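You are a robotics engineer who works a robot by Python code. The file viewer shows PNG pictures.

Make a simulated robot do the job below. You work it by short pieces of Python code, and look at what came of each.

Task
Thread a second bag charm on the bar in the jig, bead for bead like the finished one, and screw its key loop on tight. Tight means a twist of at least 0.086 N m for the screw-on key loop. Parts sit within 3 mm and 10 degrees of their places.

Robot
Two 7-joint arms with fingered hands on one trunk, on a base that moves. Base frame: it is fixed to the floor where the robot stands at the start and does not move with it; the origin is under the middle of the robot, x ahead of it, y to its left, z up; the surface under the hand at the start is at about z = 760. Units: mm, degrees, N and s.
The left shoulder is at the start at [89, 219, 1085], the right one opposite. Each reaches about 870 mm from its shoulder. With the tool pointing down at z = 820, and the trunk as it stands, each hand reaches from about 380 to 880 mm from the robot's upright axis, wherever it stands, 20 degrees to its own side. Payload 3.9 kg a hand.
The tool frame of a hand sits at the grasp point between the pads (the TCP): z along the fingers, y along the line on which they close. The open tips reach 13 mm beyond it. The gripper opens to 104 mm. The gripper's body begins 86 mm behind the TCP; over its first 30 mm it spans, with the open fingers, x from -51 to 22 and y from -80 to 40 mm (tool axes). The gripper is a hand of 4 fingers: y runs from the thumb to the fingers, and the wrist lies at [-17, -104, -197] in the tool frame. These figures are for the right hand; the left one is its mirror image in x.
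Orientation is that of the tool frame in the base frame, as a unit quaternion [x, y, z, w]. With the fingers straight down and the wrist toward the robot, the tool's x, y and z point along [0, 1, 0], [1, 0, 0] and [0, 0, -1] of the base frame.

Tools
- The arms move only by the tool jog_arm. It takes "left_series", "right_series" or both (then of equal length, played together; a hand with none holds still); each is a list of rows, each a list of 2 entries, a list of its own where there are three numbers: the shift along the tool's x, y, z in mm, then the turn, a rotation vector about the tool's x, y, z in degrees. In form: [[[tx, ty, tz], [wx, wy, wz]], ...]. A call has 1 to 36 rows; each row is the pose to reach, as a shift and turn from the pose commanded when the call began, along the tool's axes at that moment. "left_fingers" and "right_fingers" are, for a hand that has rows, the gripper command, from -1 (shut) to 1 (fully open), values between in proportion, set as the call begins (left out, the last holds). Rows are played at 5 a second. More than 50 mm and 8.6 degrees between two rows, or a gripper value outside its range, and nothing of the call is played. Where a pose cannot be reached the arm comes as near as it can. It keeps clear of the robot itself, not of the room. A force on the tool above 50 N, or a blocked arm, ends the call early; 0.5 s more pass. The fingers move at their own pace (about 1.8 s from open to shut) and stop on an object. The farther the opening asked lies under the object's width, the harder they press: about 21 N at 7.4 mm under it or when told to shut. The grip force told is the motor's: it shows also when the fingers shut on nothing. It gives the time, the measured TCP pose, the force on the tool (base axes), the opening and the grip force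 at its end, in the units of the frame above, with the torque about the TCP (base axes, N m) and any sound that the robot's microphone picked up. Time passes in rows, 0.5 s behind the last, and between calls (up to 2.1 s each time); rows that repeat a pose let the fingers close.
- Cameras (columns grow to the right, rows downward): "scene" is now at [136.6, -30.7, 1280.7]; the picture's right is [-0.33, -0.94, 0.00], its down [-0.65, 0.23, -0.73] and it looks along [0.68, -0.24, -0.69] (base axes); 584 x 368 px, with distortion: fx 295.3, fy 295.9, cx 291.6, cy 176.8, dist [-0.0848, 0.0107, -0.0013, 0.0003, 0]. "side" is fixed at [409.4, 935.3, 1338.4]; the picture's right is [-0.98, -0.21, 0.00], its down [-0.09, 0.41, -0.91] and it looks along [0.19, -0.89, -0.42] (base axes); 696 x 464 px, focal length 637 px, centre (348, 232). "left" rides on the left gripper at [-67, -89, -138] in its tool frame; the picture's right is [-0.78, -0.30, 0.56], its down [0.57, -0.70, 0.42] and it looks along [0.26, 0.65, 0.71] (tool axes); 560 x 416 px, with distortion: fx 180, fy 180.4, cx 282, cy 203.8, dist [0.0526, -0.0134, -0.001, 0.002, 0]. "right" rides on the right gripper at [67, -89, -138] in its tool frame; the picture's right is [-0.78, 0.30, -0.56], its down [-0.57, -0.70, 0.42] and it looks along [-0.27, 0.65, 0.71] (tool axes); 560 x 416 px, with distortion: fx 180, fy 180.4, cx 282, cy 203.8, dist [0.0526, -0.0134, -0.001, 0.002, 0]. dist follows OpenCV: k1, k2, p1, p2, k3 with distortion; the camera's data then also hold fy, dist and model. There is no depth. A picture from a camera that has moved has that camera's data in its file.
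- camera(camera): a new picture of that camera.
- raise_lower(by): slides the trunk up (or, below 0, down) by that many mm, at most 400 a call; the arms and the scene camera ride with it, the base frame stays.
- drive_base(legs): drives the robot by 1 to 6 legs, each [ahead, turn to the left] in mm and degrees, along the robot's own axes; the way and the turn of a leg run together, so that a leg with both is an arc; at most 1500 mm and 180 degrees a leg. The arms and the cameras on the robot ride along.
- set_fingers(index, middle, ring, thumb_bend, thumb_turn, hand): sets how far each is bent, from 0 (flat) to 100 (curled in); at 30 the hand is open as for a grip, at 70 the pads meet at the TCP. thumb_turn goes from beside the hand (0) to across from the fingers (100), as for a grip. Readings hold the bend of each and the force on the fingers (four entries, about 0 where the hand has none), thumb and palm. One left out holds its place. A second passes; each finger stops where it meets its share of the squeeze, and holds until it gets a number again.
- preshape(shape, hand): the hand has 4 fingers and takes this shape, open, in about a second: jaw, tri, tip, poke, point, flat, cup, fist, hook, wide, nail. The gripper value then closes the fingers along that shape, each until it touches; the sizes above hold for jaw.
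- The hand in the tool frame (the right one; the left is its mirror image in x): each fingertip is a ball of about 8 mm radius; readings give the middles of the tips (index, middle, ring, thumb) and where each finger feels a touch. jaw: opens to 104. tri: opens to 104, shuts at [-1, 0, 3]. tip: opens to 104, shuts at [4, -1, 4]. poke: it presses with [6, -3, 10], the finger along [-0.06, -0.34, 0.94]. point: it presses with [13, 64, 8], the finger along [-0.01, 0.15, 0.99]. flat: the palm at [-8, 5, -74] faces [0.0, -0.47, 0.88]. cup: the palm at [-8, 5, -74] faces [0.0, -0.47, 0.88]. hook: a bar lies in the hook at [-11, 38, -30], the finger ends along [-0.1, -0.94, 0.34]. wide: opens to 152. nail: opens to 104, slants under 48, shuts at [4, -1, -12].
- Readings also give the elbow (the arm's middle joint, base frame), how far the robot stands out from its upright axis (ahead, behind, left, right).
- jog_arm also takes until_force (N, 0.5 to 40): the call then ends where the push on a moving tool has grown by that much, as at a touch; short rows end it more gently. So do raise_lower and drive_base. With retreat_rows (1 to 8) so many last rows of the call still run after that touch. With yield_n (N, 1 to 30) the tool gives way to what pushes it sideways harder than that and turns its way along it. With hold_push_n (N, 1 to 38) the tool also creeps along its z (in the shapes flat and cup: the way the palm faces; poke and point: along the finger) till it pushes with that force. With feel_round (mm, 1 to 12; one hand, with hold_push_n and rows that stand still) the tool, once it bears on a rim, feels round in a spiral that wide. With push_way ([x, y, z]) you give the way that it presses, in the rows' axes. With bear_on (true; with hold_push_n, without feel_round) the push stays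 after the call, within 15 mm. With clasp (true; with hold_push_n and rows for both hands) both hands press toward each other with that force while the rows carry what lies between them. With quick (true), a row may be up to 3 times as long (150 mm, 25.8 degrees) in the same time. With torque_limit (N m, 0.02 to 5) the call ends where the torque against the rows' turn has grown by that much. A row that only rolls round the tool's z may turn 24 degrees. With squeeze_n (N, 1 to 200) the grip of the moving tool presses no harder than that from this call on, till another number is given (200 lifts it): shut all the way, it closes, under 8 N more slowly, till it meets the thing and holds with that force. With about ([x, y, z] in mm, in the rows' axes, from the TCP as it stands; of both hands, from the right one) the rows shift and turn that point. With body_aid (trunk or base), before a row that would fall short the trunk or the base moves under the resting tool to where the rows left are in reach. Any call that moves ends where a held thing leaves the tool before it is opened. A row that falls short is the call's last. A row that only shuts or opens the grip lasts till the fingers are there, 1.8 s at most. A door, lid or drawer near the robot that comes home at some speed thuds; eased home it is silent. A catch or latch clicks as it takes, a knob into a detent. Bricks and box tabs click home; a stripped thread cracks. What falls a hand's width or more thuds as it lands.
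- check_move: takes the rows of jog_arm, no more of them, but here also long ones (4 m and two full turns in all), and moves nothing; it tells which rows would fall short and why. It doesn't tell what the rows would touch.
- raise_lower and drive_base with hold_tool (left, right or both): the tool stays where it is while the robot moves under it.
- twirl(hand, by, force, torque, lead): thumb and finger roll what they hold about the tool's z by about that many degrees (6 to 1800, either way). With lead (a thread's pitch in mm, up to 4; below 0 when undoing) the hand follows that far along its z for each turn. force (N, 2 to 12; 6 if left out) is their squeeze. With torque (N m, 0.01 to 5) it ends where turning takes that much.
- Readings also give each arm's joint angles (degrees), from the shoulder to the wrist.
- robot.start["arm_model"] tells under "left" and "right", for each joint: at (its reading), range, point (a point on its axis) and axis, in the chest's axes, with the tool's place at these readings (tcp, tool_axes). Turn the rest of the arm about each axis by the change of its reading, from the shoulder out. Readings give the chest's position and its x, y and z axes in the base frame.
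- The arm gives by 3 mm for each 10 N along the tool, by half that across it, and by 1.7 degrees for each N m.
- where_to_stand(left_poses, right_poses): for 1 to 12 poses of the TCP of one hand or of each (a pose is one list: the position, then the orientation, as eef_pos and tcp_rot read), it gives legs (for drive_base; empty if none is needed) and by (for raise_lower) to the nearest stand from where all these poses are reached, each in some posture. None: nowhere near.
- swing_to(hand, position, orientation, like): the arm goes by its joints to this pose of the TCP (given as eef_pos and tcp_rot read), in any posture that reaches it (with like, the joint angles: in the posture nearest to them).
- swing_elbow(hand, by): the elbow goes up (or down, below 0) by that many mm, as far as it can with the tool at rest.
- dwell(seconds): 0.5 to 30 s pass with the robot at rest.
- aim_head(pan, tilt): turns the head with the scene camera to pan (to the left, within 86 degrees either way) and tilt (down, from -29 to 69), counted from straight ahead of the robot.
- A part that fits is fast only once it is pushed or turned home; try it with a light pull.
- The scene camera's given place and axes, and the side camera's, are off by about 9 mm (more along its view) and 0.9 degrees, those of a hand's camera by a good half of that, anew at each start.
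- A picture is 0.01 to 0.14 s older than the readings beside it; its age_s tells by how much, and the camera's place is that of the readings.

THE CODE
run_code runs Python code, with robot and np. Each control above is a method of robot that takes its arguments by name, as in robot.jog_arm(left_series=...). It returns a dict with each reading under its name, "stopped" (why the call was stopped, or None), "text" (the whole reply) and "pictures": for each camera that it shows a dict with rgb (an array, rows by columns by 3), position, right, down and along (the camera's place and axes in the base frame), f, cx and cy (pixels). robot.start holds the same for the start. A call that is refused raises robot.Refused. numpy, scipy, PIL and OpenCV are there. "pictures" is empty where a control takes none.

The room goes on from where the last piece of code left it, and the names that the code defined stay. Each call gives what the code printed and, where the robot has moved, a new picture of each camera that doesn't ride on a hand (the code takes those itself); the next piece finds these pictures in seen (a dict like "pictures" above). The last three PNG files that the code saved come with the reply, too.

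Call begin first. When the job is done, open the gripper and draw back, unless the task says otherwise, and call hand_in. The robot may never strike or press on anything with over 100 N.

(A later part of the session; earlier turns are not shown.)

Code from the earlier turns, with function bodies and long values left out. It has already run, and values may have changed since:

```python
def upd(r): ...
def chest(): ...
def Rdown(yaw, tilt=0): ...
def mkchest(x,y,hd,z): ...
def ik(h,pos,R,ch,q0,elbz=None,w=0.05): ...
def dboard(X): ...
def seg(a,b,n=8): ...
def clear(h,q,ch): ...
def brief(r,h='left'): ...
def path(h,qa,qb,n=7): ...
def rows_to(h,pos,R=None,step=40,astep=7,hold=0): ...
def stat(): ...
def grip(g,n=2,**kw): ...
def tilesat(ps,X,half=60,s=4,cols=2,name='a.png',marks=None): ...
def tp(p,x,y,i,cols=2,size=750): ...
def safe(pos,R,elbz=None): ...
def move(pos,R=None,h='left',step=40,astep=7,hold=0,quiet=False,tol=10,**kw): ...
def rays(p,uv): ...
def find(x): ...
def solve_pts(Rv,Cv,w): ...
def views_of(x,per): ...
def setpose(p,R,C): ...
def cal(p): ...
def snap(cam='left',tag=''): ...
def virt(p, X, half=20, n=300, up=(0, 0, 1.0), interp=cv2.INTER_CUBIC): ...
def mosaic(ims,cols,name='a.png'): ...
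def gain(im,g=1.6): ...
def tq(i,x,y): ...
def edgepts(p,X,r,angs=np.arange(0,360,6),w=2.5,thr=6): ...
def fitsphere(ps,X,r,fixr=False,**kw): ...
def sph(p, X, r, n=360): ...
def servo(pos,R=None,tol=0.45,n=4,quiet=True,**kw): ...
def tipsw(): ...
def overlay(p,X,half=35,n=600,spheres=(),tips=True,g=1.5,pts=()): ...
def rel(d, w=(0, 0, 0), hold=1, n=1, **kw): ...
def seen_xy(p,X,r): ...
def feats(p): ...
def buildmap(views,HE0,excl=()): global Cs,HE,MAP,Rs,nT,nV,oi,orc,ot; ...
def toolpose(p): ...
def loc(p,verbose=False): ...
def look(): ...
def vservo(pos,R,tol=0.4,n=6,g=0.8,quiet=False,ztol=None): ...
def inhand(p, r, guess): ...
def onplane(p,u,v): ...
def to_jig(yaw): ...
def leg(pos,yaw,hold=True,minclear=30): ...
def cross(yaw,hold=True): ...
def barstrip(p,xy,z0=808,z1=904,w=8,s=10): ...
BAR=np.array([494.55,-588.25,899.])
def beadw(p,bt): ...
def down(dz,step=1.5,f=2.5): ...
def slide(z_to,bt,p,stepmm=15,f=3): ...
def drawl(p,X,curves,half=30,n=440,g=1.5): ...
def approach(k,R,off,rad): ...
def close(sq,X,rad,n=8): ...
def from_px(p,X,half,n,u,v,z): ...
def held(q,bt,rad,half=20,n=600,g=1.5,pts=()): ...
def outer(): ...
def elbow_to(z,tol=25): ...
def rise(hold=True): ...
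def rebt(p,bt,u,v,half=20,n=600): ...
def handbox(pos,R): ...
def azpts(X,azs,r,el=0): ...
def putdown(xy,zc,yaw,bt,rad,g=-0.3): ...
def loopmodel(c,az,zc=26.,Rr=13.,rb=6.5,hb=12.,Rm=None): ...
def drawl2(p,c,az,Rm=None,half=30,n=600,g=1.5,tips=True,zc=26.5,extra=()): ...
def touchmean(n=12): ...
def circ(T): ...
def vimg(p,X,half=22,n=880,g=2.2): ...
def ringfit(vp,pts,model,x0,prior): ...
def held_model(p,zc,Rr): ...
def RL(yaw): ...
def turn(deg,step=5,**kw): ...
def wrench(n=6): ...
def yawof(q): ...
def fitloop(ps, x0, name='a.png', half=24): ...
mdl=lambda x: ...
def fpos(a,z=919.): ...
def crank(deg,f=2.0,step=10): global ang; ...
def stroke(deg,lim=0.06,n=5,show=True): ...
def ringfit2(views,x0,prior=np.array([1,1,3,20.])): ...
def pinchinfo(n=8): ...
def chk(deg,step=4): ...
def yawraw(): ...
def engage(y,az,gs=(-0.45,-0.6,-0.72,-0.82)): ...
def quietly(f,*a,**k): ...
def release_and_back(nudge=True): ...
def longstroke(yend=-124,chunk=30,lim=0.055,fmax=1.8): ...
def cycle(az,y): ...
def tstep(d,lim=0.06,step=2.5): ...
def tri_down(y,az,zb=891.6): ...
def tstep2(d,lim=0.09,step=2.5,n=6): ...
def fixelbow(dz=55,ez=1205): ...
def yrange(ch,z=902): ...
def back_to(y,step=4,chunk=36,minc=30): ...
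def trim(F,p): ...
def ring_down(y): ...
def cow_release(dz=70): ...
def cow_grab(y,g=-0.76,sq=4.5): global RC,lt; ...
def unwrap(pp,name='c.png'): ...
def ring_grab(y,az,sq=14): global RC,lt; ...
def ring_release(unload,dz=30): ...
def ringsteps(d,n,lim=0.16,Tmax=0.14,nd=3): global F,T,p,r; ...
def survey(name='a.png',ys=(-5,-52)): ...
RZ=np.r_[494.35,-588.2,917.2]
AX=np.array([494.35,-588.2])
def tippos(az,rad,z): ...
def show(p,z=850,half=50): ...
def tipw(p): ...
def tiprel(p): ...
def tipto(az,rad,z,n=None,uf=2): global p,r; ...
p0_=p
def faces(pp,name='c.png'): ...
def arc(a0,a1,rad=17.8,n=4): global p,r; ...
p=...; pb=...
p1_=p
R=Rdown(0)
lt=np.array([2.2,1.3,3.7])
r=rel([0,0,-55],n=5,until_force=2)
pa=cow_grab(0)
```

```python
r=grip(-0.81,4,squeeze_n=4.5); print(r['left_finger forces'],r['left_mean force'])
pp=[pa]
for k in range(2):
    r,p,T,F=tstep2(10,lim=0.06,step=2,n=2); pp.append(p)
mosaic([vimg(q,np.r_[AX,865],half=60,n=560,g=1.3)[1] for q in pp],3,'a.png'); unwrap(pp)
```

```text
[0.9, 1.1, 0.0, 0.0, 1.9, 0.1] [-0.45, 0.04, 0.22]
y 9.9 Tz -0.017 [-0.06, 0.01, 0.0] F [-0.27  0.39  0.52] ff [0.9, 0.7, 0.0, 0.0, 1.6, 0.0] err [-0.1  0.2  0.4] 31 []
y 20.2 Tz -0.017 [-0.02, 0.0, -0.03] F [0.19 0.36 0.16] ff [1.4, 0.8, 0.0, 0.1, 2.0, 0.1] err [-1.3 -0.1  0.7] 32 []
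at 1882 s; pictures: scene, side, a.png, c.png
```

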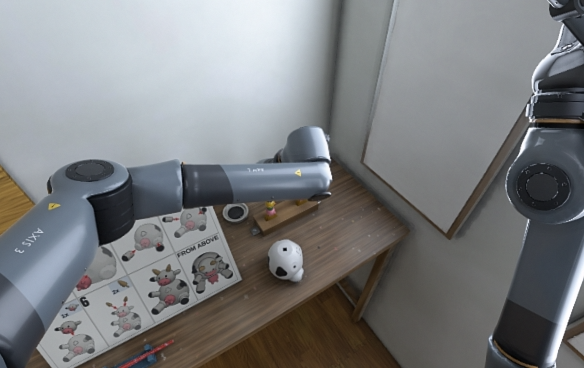

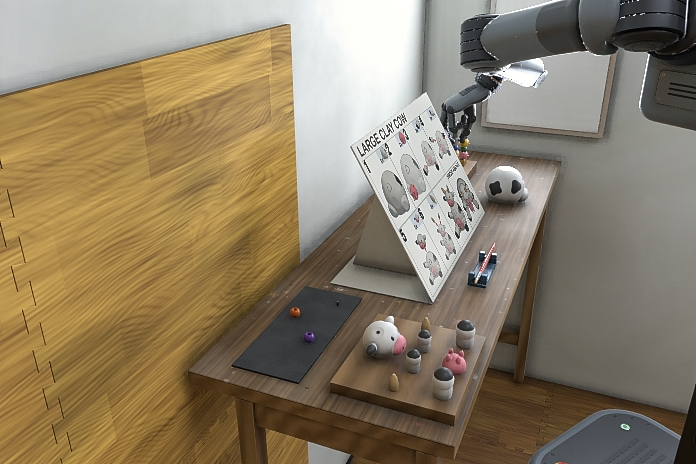

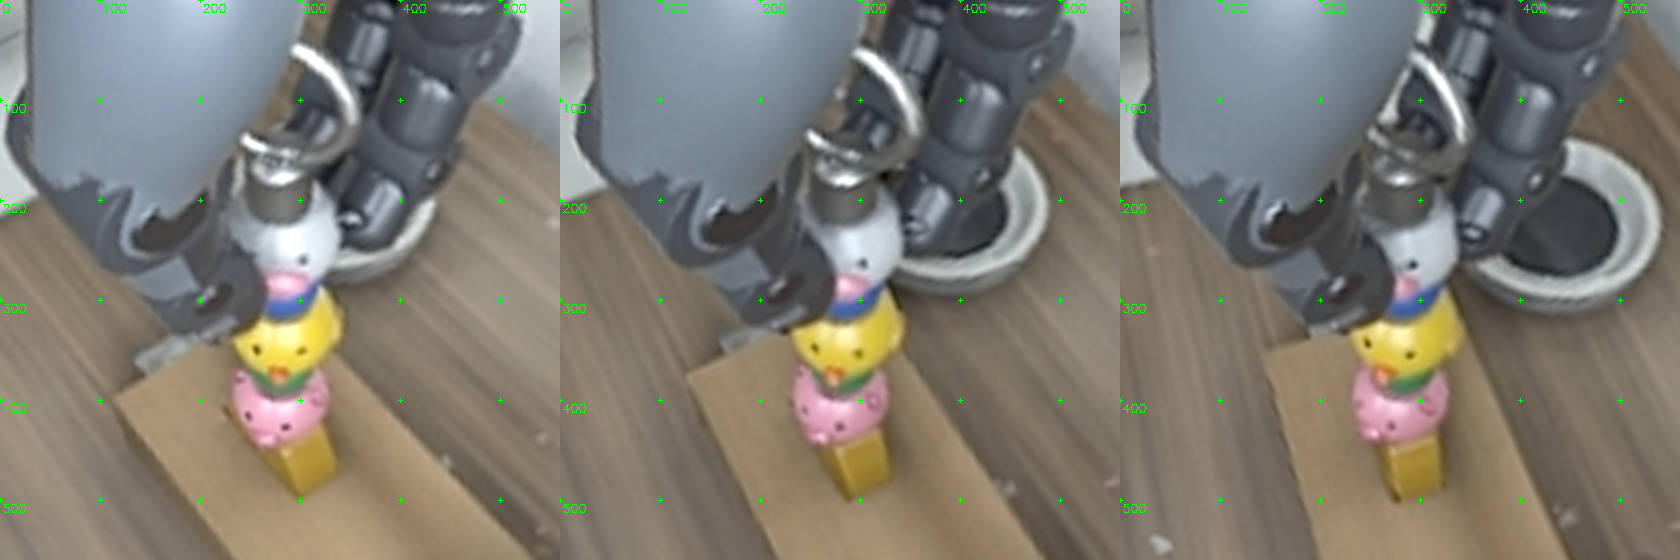

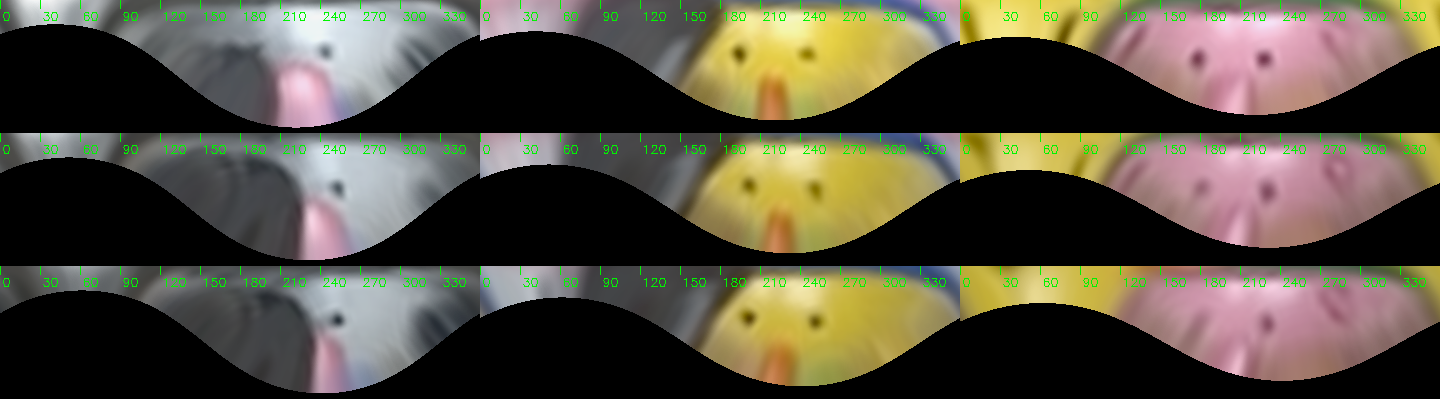

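```python
r=rel([0.9,0,-0.5])
r=grip(-0.92,5,squeeze_n=4.5); print(r['left_finger forces'],r['left_mean force'],r['left_fingertips'],r['left_touch'])
pp=[look()]
for k in range(2):
    r,p,T,F=tstep2(8,lim=0.06,step=2,n=2); pp.append(p); print(r['left_fingertips'])
mosaic([vimg(q,np.r_[AX,865],half=60,n=560,g=1.3)[1] for q in pp],3,'a.png'); unwrap(pp)
```

```text
[1.4, 0.7, 0.0, 0.0, 2.4, 0.0] [-0.29, -0.28, 1.63] [[-8.0, 13.9, 2.9], [11.1, 13.9, 2.7], [30.2, -5.7, -59.6], [0.4, -13.8, 1.6]] [[-5.7, 10.4, 3.8], [9.6, 11.9, 4.3], None, [0.5, -9.9, 4.3]]
y 27.9 Tz 0.003 [0.0, 0.0, 0.01] F [-0.32 -0.38  2.72] ff [2.1, 1.6, 0.1, 0.0, 4.3, 0.0] err [-1.   0.1  0.1] 24 []
[[-8.1, 14.2, 3.6], [11.1, 13.9, 2.7], [29.6, -5.7, -62.2], [1.3, -13.6, 2.8]]
y 36.0 Tz -0.013 [-0.01, -0.05, 0.02] F [-0.09 -0.15  1.84] ff [2.0, 1.5, 0.0, 0.1, 2.9, 0.1] err [-0.4  1.2  0.2] 14 []
[[-8.1, 14.2, 3.6], [11.1, 13.9, 2.7], [29.1, -4.9, -61.1], [1.3, -13.6, 2.8]]
at 1888 s; pictures: scene, side, a.png, c.png
```

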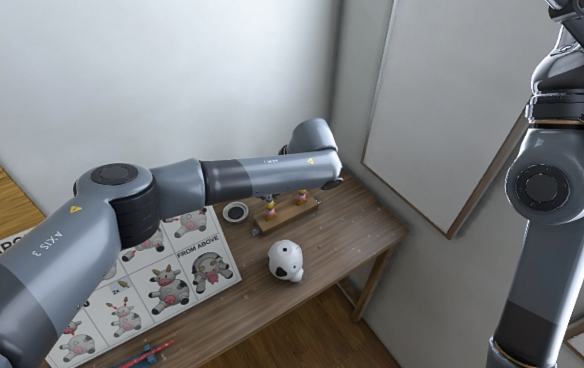

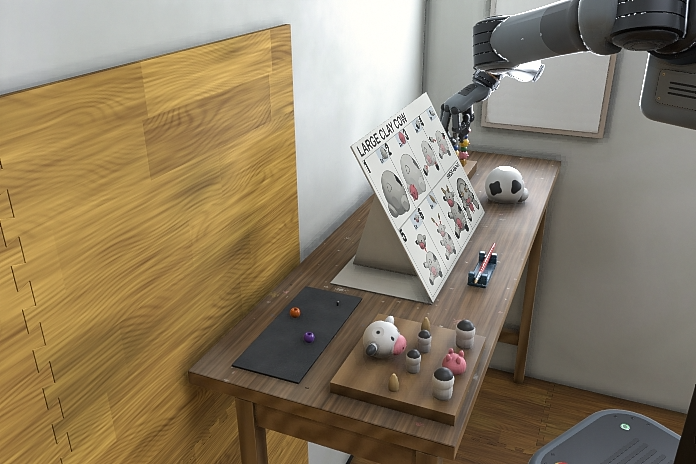

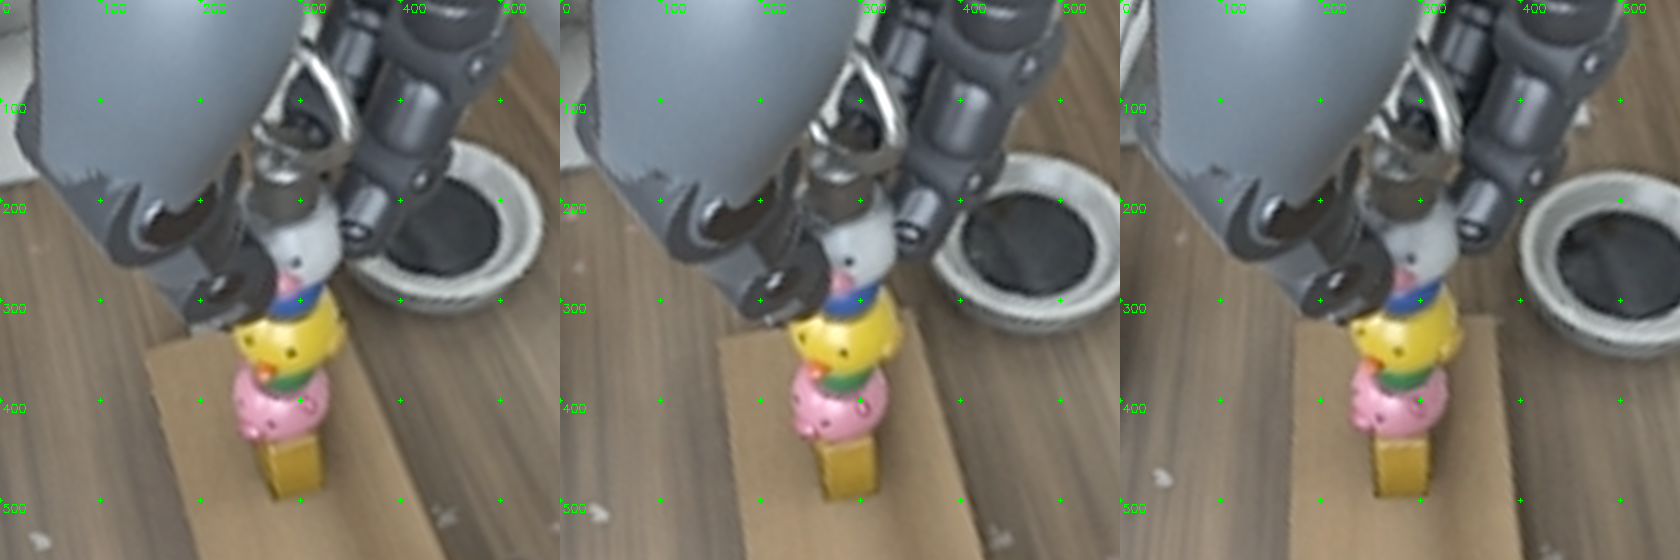

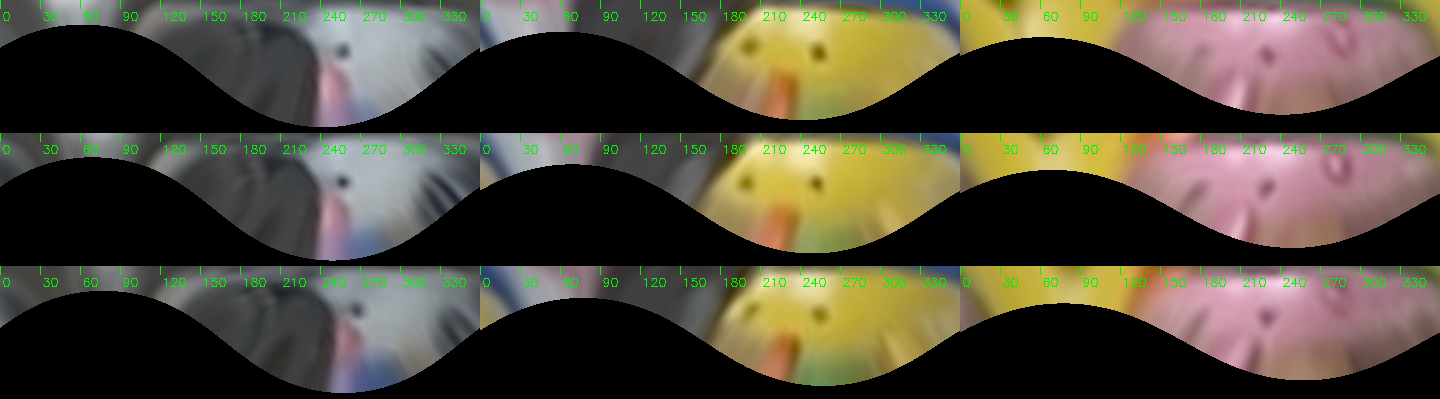

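```python
pp=[p]
for k in range(2):
    r,p,T,F=tstep2(8,lim=0.06,step=2,n=4); pp.append(p); print(r['left_fingertips'])
stat()
mosaic([vimg(q,np.r_[AX,865],half=60,n=560,g=1.3)[1] for q in pp],3,'a.png'); unwrap(pp)
```

```text
y 44.1 Tz -0.018 [-0.02, -0.01, -0.02, -0.03, -0.01] F [-0.5  -0.84  2.6 ] ff [2.8, 1.2, 0.0, 0.0, 4.2, 0.0] err [-0.   0.6  0.7] 13 []
[[-7.8, 13.1, 4.2], [11.4, 13.9, 4.1], [30.1, -6.1, -59.9], [0.8, -14.6, 1.9]]
y 52.0 Tz -0.006 [-0.02, 0.0, -0.02, -0.01, 0.02] F [-0.16 -0.47  2.  ] ff [2.6, 1.4, 0.0, 0.0, 3.4, 0.1] err [-0.9  0.4  0.4] 13 []
[[-7.9, 13.9, 3.8], [11.2, 14.1, 4.1], [29.5, -6.7, -60.1], [0.8, -12.6, 3.0]]
q [74.4, 8.5, -78.5, 52.1, 60.5, -108.7, 150.7] elb [383.9, -315.0, 1149.0] chest z 1221.7 {'upper': 162, 'fore': 123, 'wrist': 130, 'cam': 226, 'hand': 71}
at 1895 s; pictures: scene, side, a.png, c.png
```

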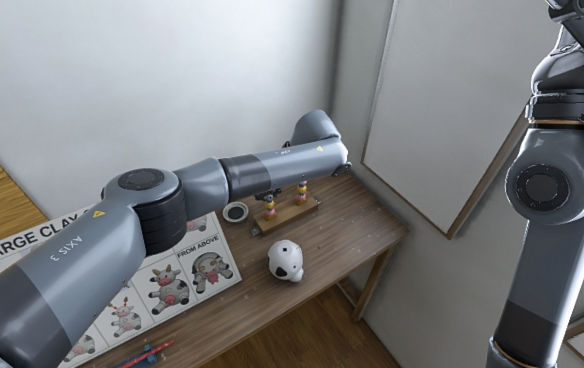

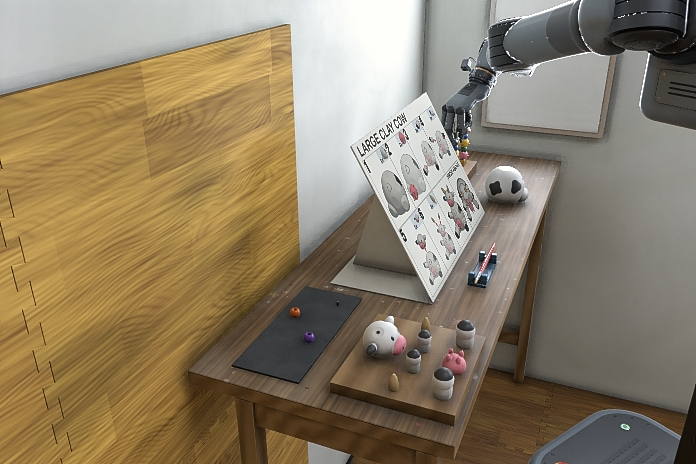

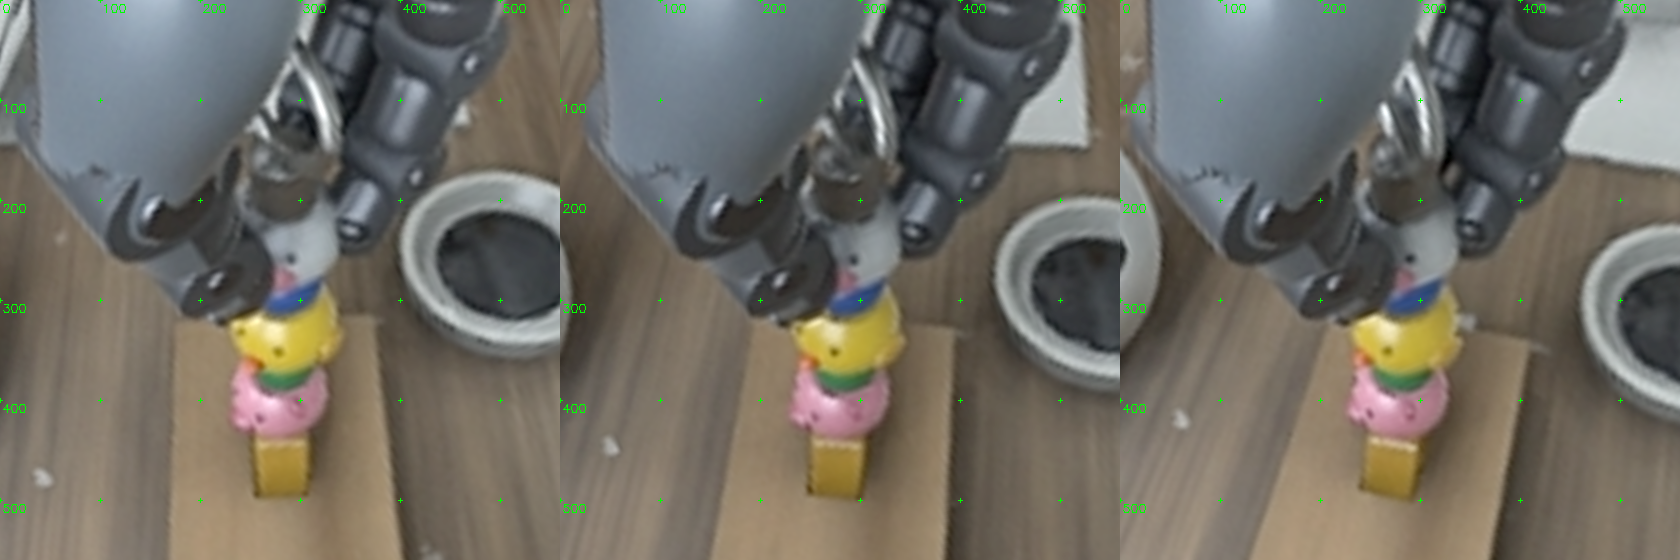

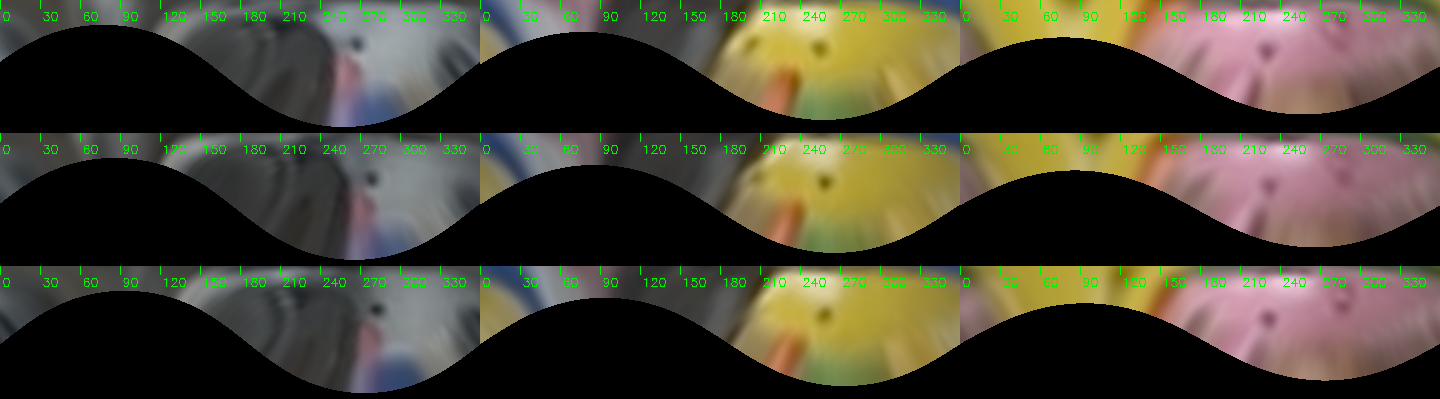

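```python
cow_release(75); stat()
lt=np.array([1.6,-2.4,10.7]); RC=RZ.copy()
(pA,pB),(v1,v2)=survey(ys=(15,-35)); stat(); print(pA['nin'],pB['nin'],beadw(pB,lt))
```

```text
yaw 47.9 t 1895.6 stop None | pos [494.4, -589.6, 883.2] F [-0.6, 0.3, 1.2] T [0.0, 0.01, 0.01] open 12.2 grip 3.9
["left joints allow a turn about the tool's z of: [140.0, -20.0]"]
q [82.3, 16.7, -80.5, 64.8, 69.1, -112.5, 151.3] elb [412.6, -306.3, 1200.2] chest z 1222.4 {'upper': 172, 'fore': 149, 'wrist': 140, 'cam': 239, 'hand': 72}


q [84.6, 46.1, -94.7, 103.3, 48.1, -66.0, 96.6] elb [492.9, -188.6, 1248.7] chest z 1223.9 {'upper': 184, 'fore': 132, 'wrist': 112, 'cam': 206, 'hand': 85}
56 100 [ 492.5  -592.76  947.02]
at 1908 s; pictures: scene, side, a.png, c.png
```

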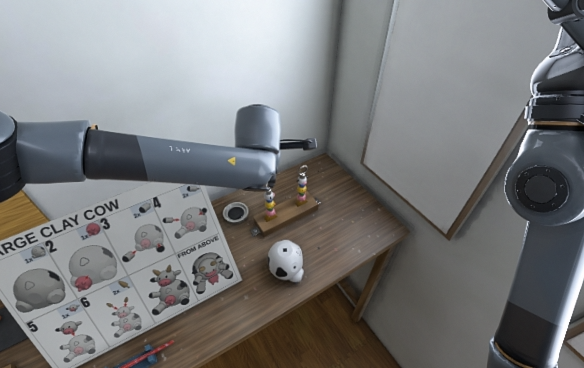

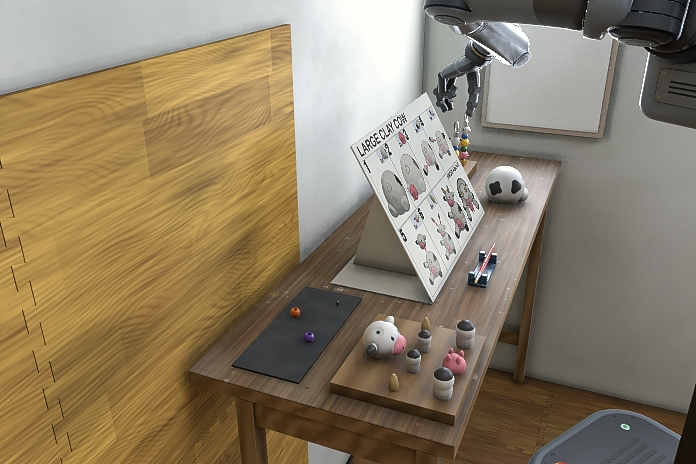

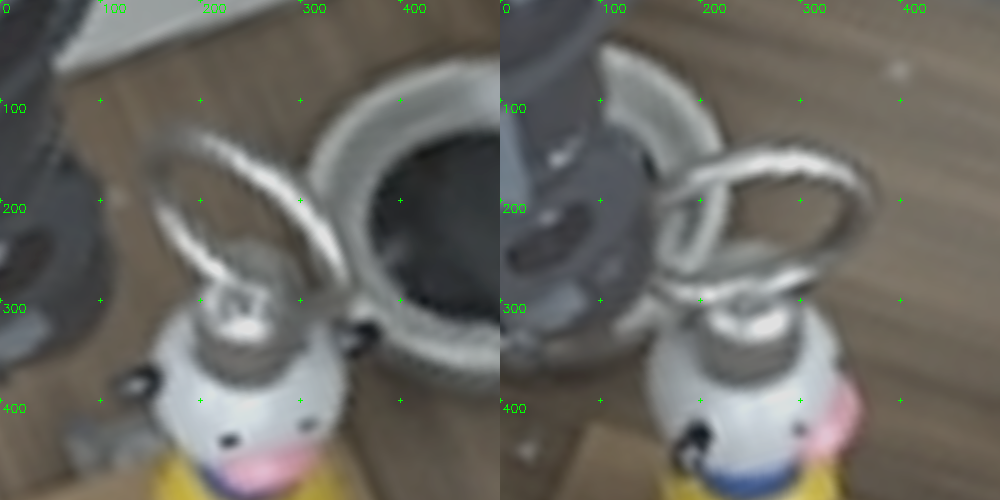

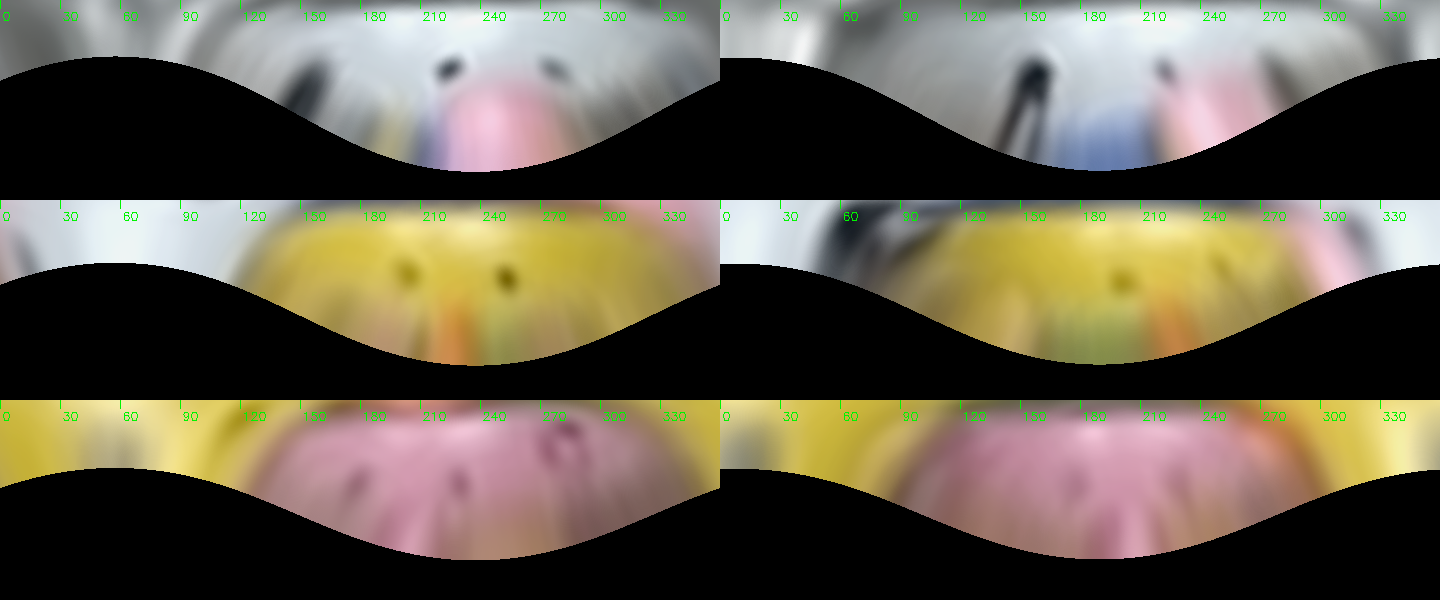

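```python
x=ringfit2([(v1,[(165,150),(200,143),(260,178),(315,230),(340,285),(205,258),(165,205)]),(v2,[(230,168),(285,160),(340,180),(362,215),(335,260),(290,280),(200,293),(155,270)])],np.r_[BAR[:2],891,-68])
print(x)
```

```text
[ 494.1  -588.44  890.09  -70.94] [0.44 0.4  0.85 1.73] rms 0.398017627768051
[ 494.1  -588.44  890.09  -70.94]
at 1908 s; pictures: none, as the robot has not moved
```

```python
p,im0=ring_grab(19,-71,sq=9)
pp=[p]+ringsteps(-22.5,3,lim=0.1,Tmax=0.08,nd=2)
mosaic([im0]+[vimg(q,np.r_[AX,900],half=45,n=400,g=1.3)[1] for q in pp],5,'a.png'); unwrap(pp); stat()
```

```text
vservo 3 nin 35 err [ 0.06 -0.57  0.46] [-0.05  0.01  0.12] F [-0.4, 0.1, -0.1] ff [0.0, 0.0, 0.1, 0.1, 0.0, 0.0]
q [82.8, 26.7, -90.5, 82.5, 61.8, -97.1, 135.2] elb [447.8, -270.1, 1208.8] chest z 1222.4 {'upper': 165, 'fore': 134, 'wrist': 124, 'cam': 231, 'hand': 72}
[[-6.6, 7.4, 3.6], [10.6, 4.7, 4.6], [30.8, -3.8, -65.0], [0.2, -9.0, 2.9]] [3.8, 4.1, 0.0, 0.0, 7.7, 0.1] [[-7.6, 1.8, 4.8], [10.4, -1.1, 2.9], None, [0.5, -2.6, 0.1]] [-0.14, -0.01, 0.09]
y -3.3 Tz -0.007 [0.01, -0.02, -0.01] F [ 0.08 -0.22  0.3 ] ff [5.0, 3.6, 0.1, 0.0, 8.3, 0.0] err [-0.1  0.5  0.4] 84 []
y -25.8 Tz 0.010 [0.02, 0.0, 0.01] F [ 0.   -0.4   0.12] ff [5.6, 2.7, 0.0, 0.0, 8.4, 0.1] err [0.3 0.9 0.3] 89 []
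y -48.3 Tz 0.020 [0.02, 0.02, 0.02] F [-0.11 -0.34 -1.33] ff [4.9, 2.7, 0.1, 0.1, 7.1, 0.1] err [-0.2 -0.3  0.3] 73 []
q [84.0, 48.3, -99.7, 103.4, 44.3, -53.4, 88.3] elb [494.7, -178.5, 1245.9] chest z 1221.4 {'upper': 179, 'fore': 100, 'wrist': 93, 'cam': 176, 'hand': 65}
at 1936 s; pictures: scene, side, a.png, c.png
```

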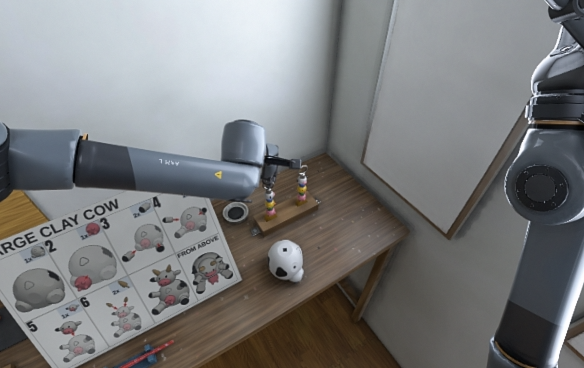

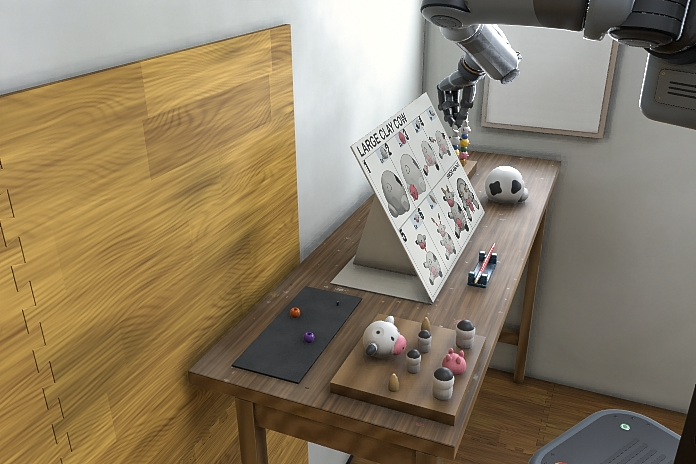

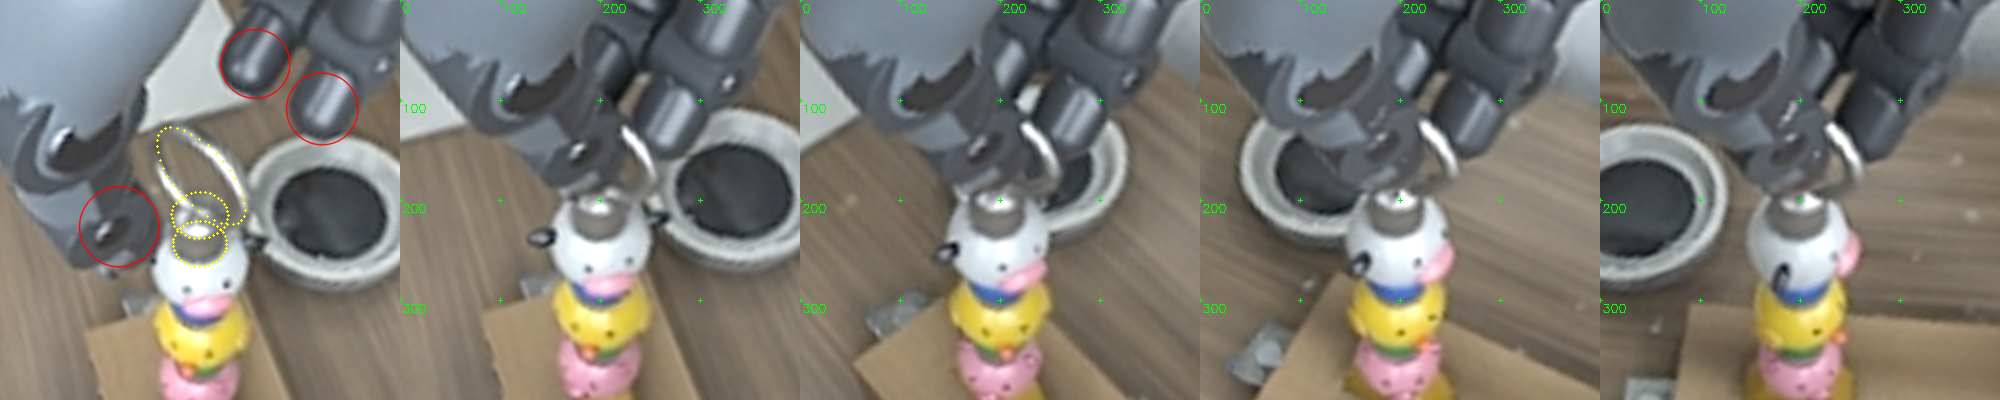

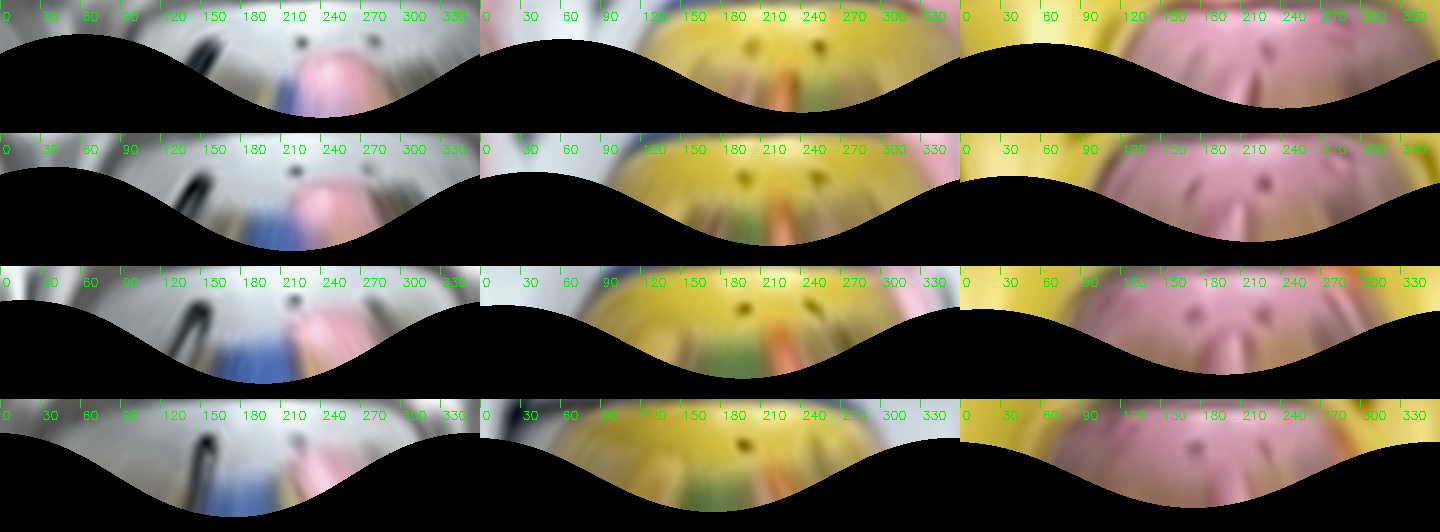

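```python
pp=ringsteps(-23,3,lim=0.1,Tmax=0.08,nd=2)
mosaic([vimg(q,np.r_[AX,900],half=45,n=400,g=1.3)[1] for q in pp],3,'b.png'); stat()
ring_release(4,dz=32)
(pA,pB),(v1,v2)=survey(ys=(-40,5)); stat(); print(pA['nin'],pB['nin'],beadw(pB,lt))
```

```text
y -71.3 Tz 0.017 [0.01, 0.02, 0.02] F [-0.06  0.04 -1.66] ff [5.5, 2.0, 0.0, 0.1, 7.2, 0.1] err [-0.3 -1.4  0.1] 45 []
y -94.4 Tz 0.023 [0.05, -0.04, 0.06] F [-0.24 -0.34 -1.34] ff [5.7, 2.1, 0.1, 0.0, 7.3, 0.1] err [ 0.8  0.7 -0.7] 23 []
y -117.1 Tz 0.033 [0.03, 0.05, 0.02] F [-0.21 -0.48 -1.  ] ff [5.6, 1.7, 0.0, 0.0, 6.9, 0.0] err [-0.2  0.2 -1. ] 15 []
q [81.7, 48.2, -88.1, 85.8, 114.9, -39.9, -35.3] elb [493.4, -174.9, 1238.7] chest z 1222.0 {'upper': 175, 'fore': 52, 'wrist': 53, 'cam': 64, 'hand': 74}
yaw -113.4 t 1949.7 stop None | pos [492.4, -589.2, 925.1] F [-0.2, -0.7, -1.2] T [-0.05, -0.01, 0.0] open 0.7 grip 9.0
["left joints allow a turn about the tool's z of: [60.0, -10.0]"]


q [93.3, 33.5, -100.1, 92.7, 66.1, -86.0, 129.0] elb [458.9, -257.7, 1272.4] chest z 1223.4 {'upper': 212, 'fore': 161, 'wrist': 125, 'cam': 233, 'hand': 80}
104 81 [ 494.23 -586.54  947.47]
at 1963 s; pictures: scene, side, b.png, a.png, c.png
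```

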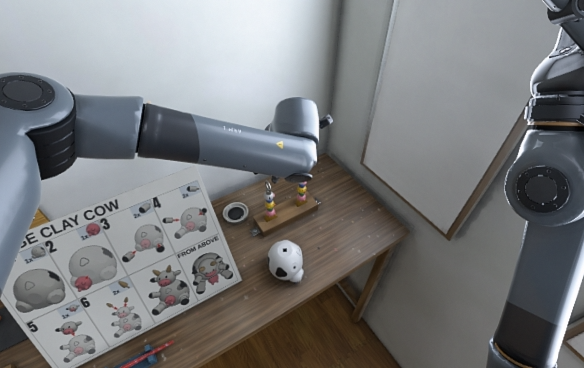

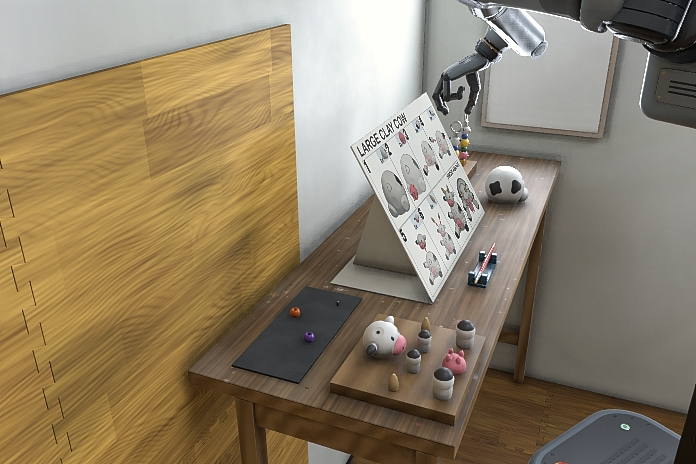

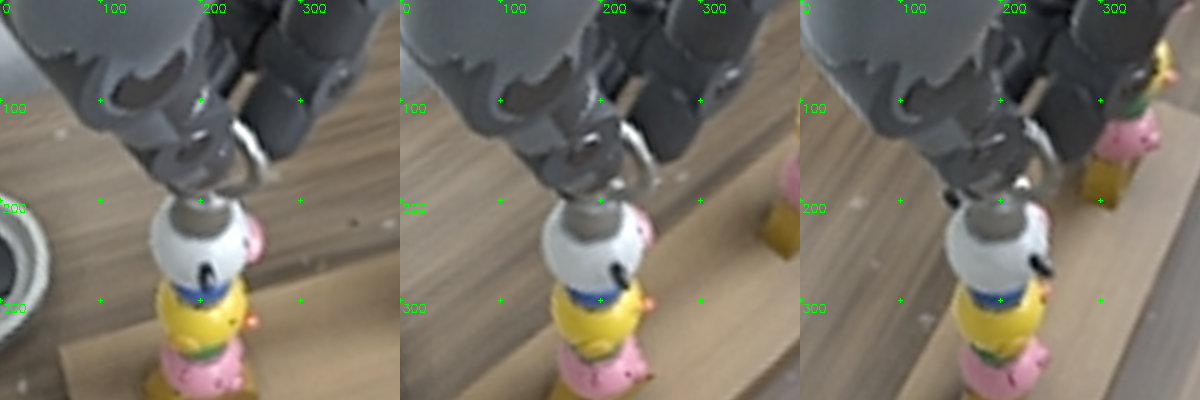

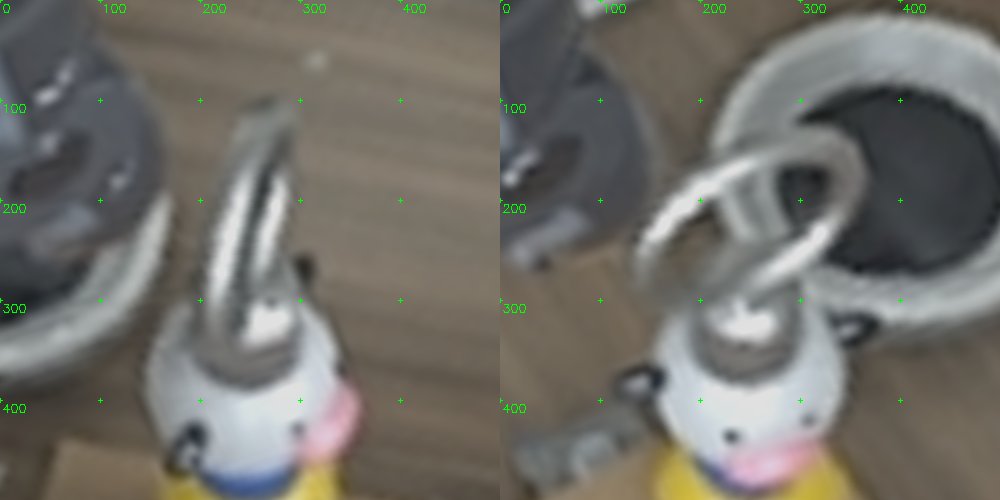

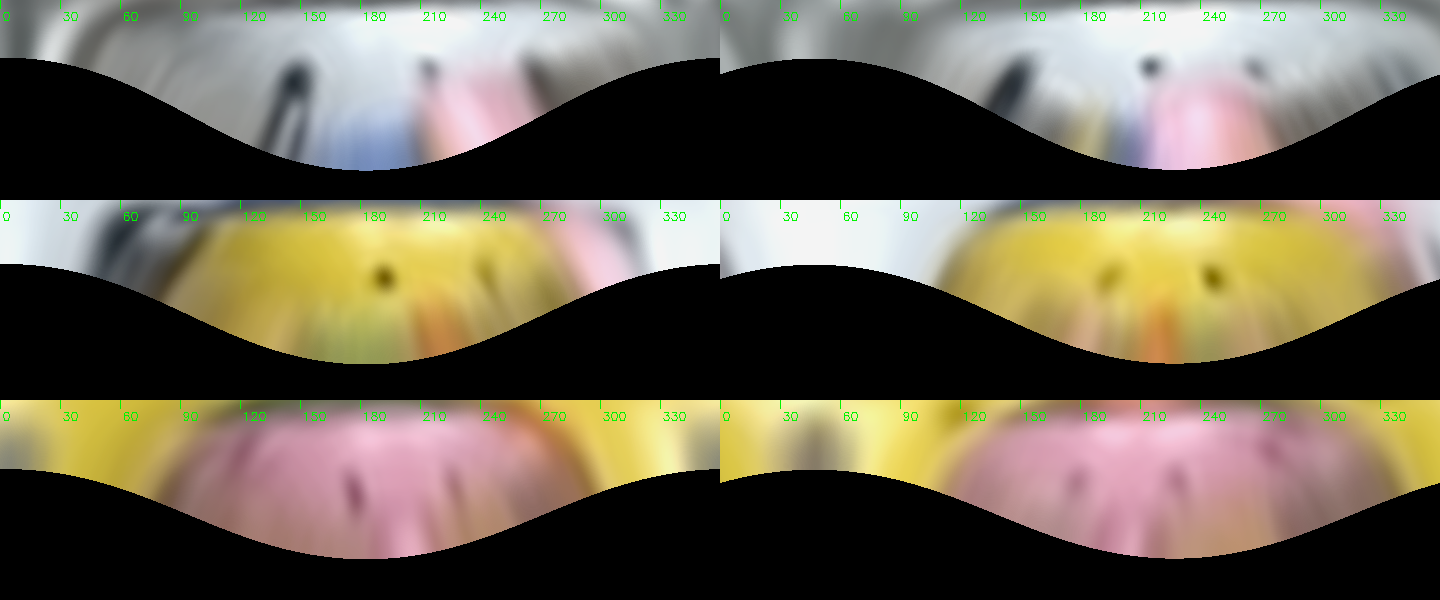

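```python
x=ringfit2([(v1,[(265,112),(238,180),(222,250),(222,310),(275,200),(262,255)]),(v2,[(150,240),(185,195),(245,160),(310,138),(350,165),(335,215),(290,260),(147,275)])],np.r_[BAR[:2],891,-12])
```

```text
[ 494.5  -588.44  892.01  -14.4 ] [0.45 0.31 0.92 1.5 ] rms 0.4297302123284757
at 1963 s; pictures: none, as the robot has not moved
```

```python
fixelbow(55,1235); r=rel([0,0,-53],n=5,until_force=2); assert not r['stopped']
p,im0=ring_grab(65,-14.4,sq=13)
pp=[p]
for k in range(3):
    r,p,T,F=tstep2(-30,lim=0.13,step=7.5,n=2); pp.append(p)
    if r['stopped'] or T>0.09 or np.linalg.norm(F)>3: break
    trim(F,p)
mosaic([im0]+[vimg(q,np.r_[AX,900],half=45,n=400,g=1.3)[1] for q in pp],5,'a.png'); unwrap(pp); stat()
```

```text
[  84.   36.  -81.   94.   58. -100.  121.] 80
q [82.3, 34.8, -79.1, 93.6, 55.9, -101.7, 119.5] elb [469.0, -237.1, 1225.9] chest z 1221.4 {'upper': 169, 'fore': 167, 'wrist': 147, 'cam': 253, 'hand': 80}
192.16030084286683


err [0.36 0.09 0.17] 11
q [88.1, 9.2, -93.1, 48.4, 88.1, -107.3, 160.9] elb [381.8, -334.2, 1210.3] chest z 1222.5 {'upper': 201, 'fore': 155, 'wrist': 132, 'cam': 219, 'hand': 74}
[[-7.1, 5.1, 4.2], [10.7, 4.1, 2.0], [29.8, -5.6, -64.0], [0.5, -10.6, 2.6]] [7.1, 3.7, 0.0, 0.1, 10.5, 0.1] [[-7.4, -1.2, 3.7], [11.9, -2.1, 2.7], None, [0.4, -4.9, -1.0]] [0.45, 0.2, -0.15]
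y 35.2 Tz 0.027 [0.02, 0.03, 0.03] F [ 0.09  0.02 -0.15] ff [7.2, 3.7, 0.0, 0.0, 10.5, 0.0] err [-1.   1.2 -0.3] 24 []
y 5.1 Tz 0.040 [0.05, 0.03, 0.04] F [ 0.2  -0.27 -0.05] ff [7.2, 3.7, 0.0, 0.1, 10.5, 0.0] err [-0.9  0.9 -0.5] 55 []
y -24.8 Tz 0.030 [0.03, 0.01, 0.05] F [ 0.52 -0.22  0.12] ff [7.3, 3.6, 0.0, 0.0, 10.6, 0.0] err [ 0.9 -0.1 -1.2] 85 []
q [92.5, 41.0, -107.8, 100.8, 51.3, -64.3, 113.2] elb [478.5, -219.2, 1273.1] chest z 1224.2 {'upper': 210, 'fore': 126, 'wrist': 106, 'cam': 204, 'hand': 87}
at 1990 s; pictures: scene, side, a.png, c.png
```

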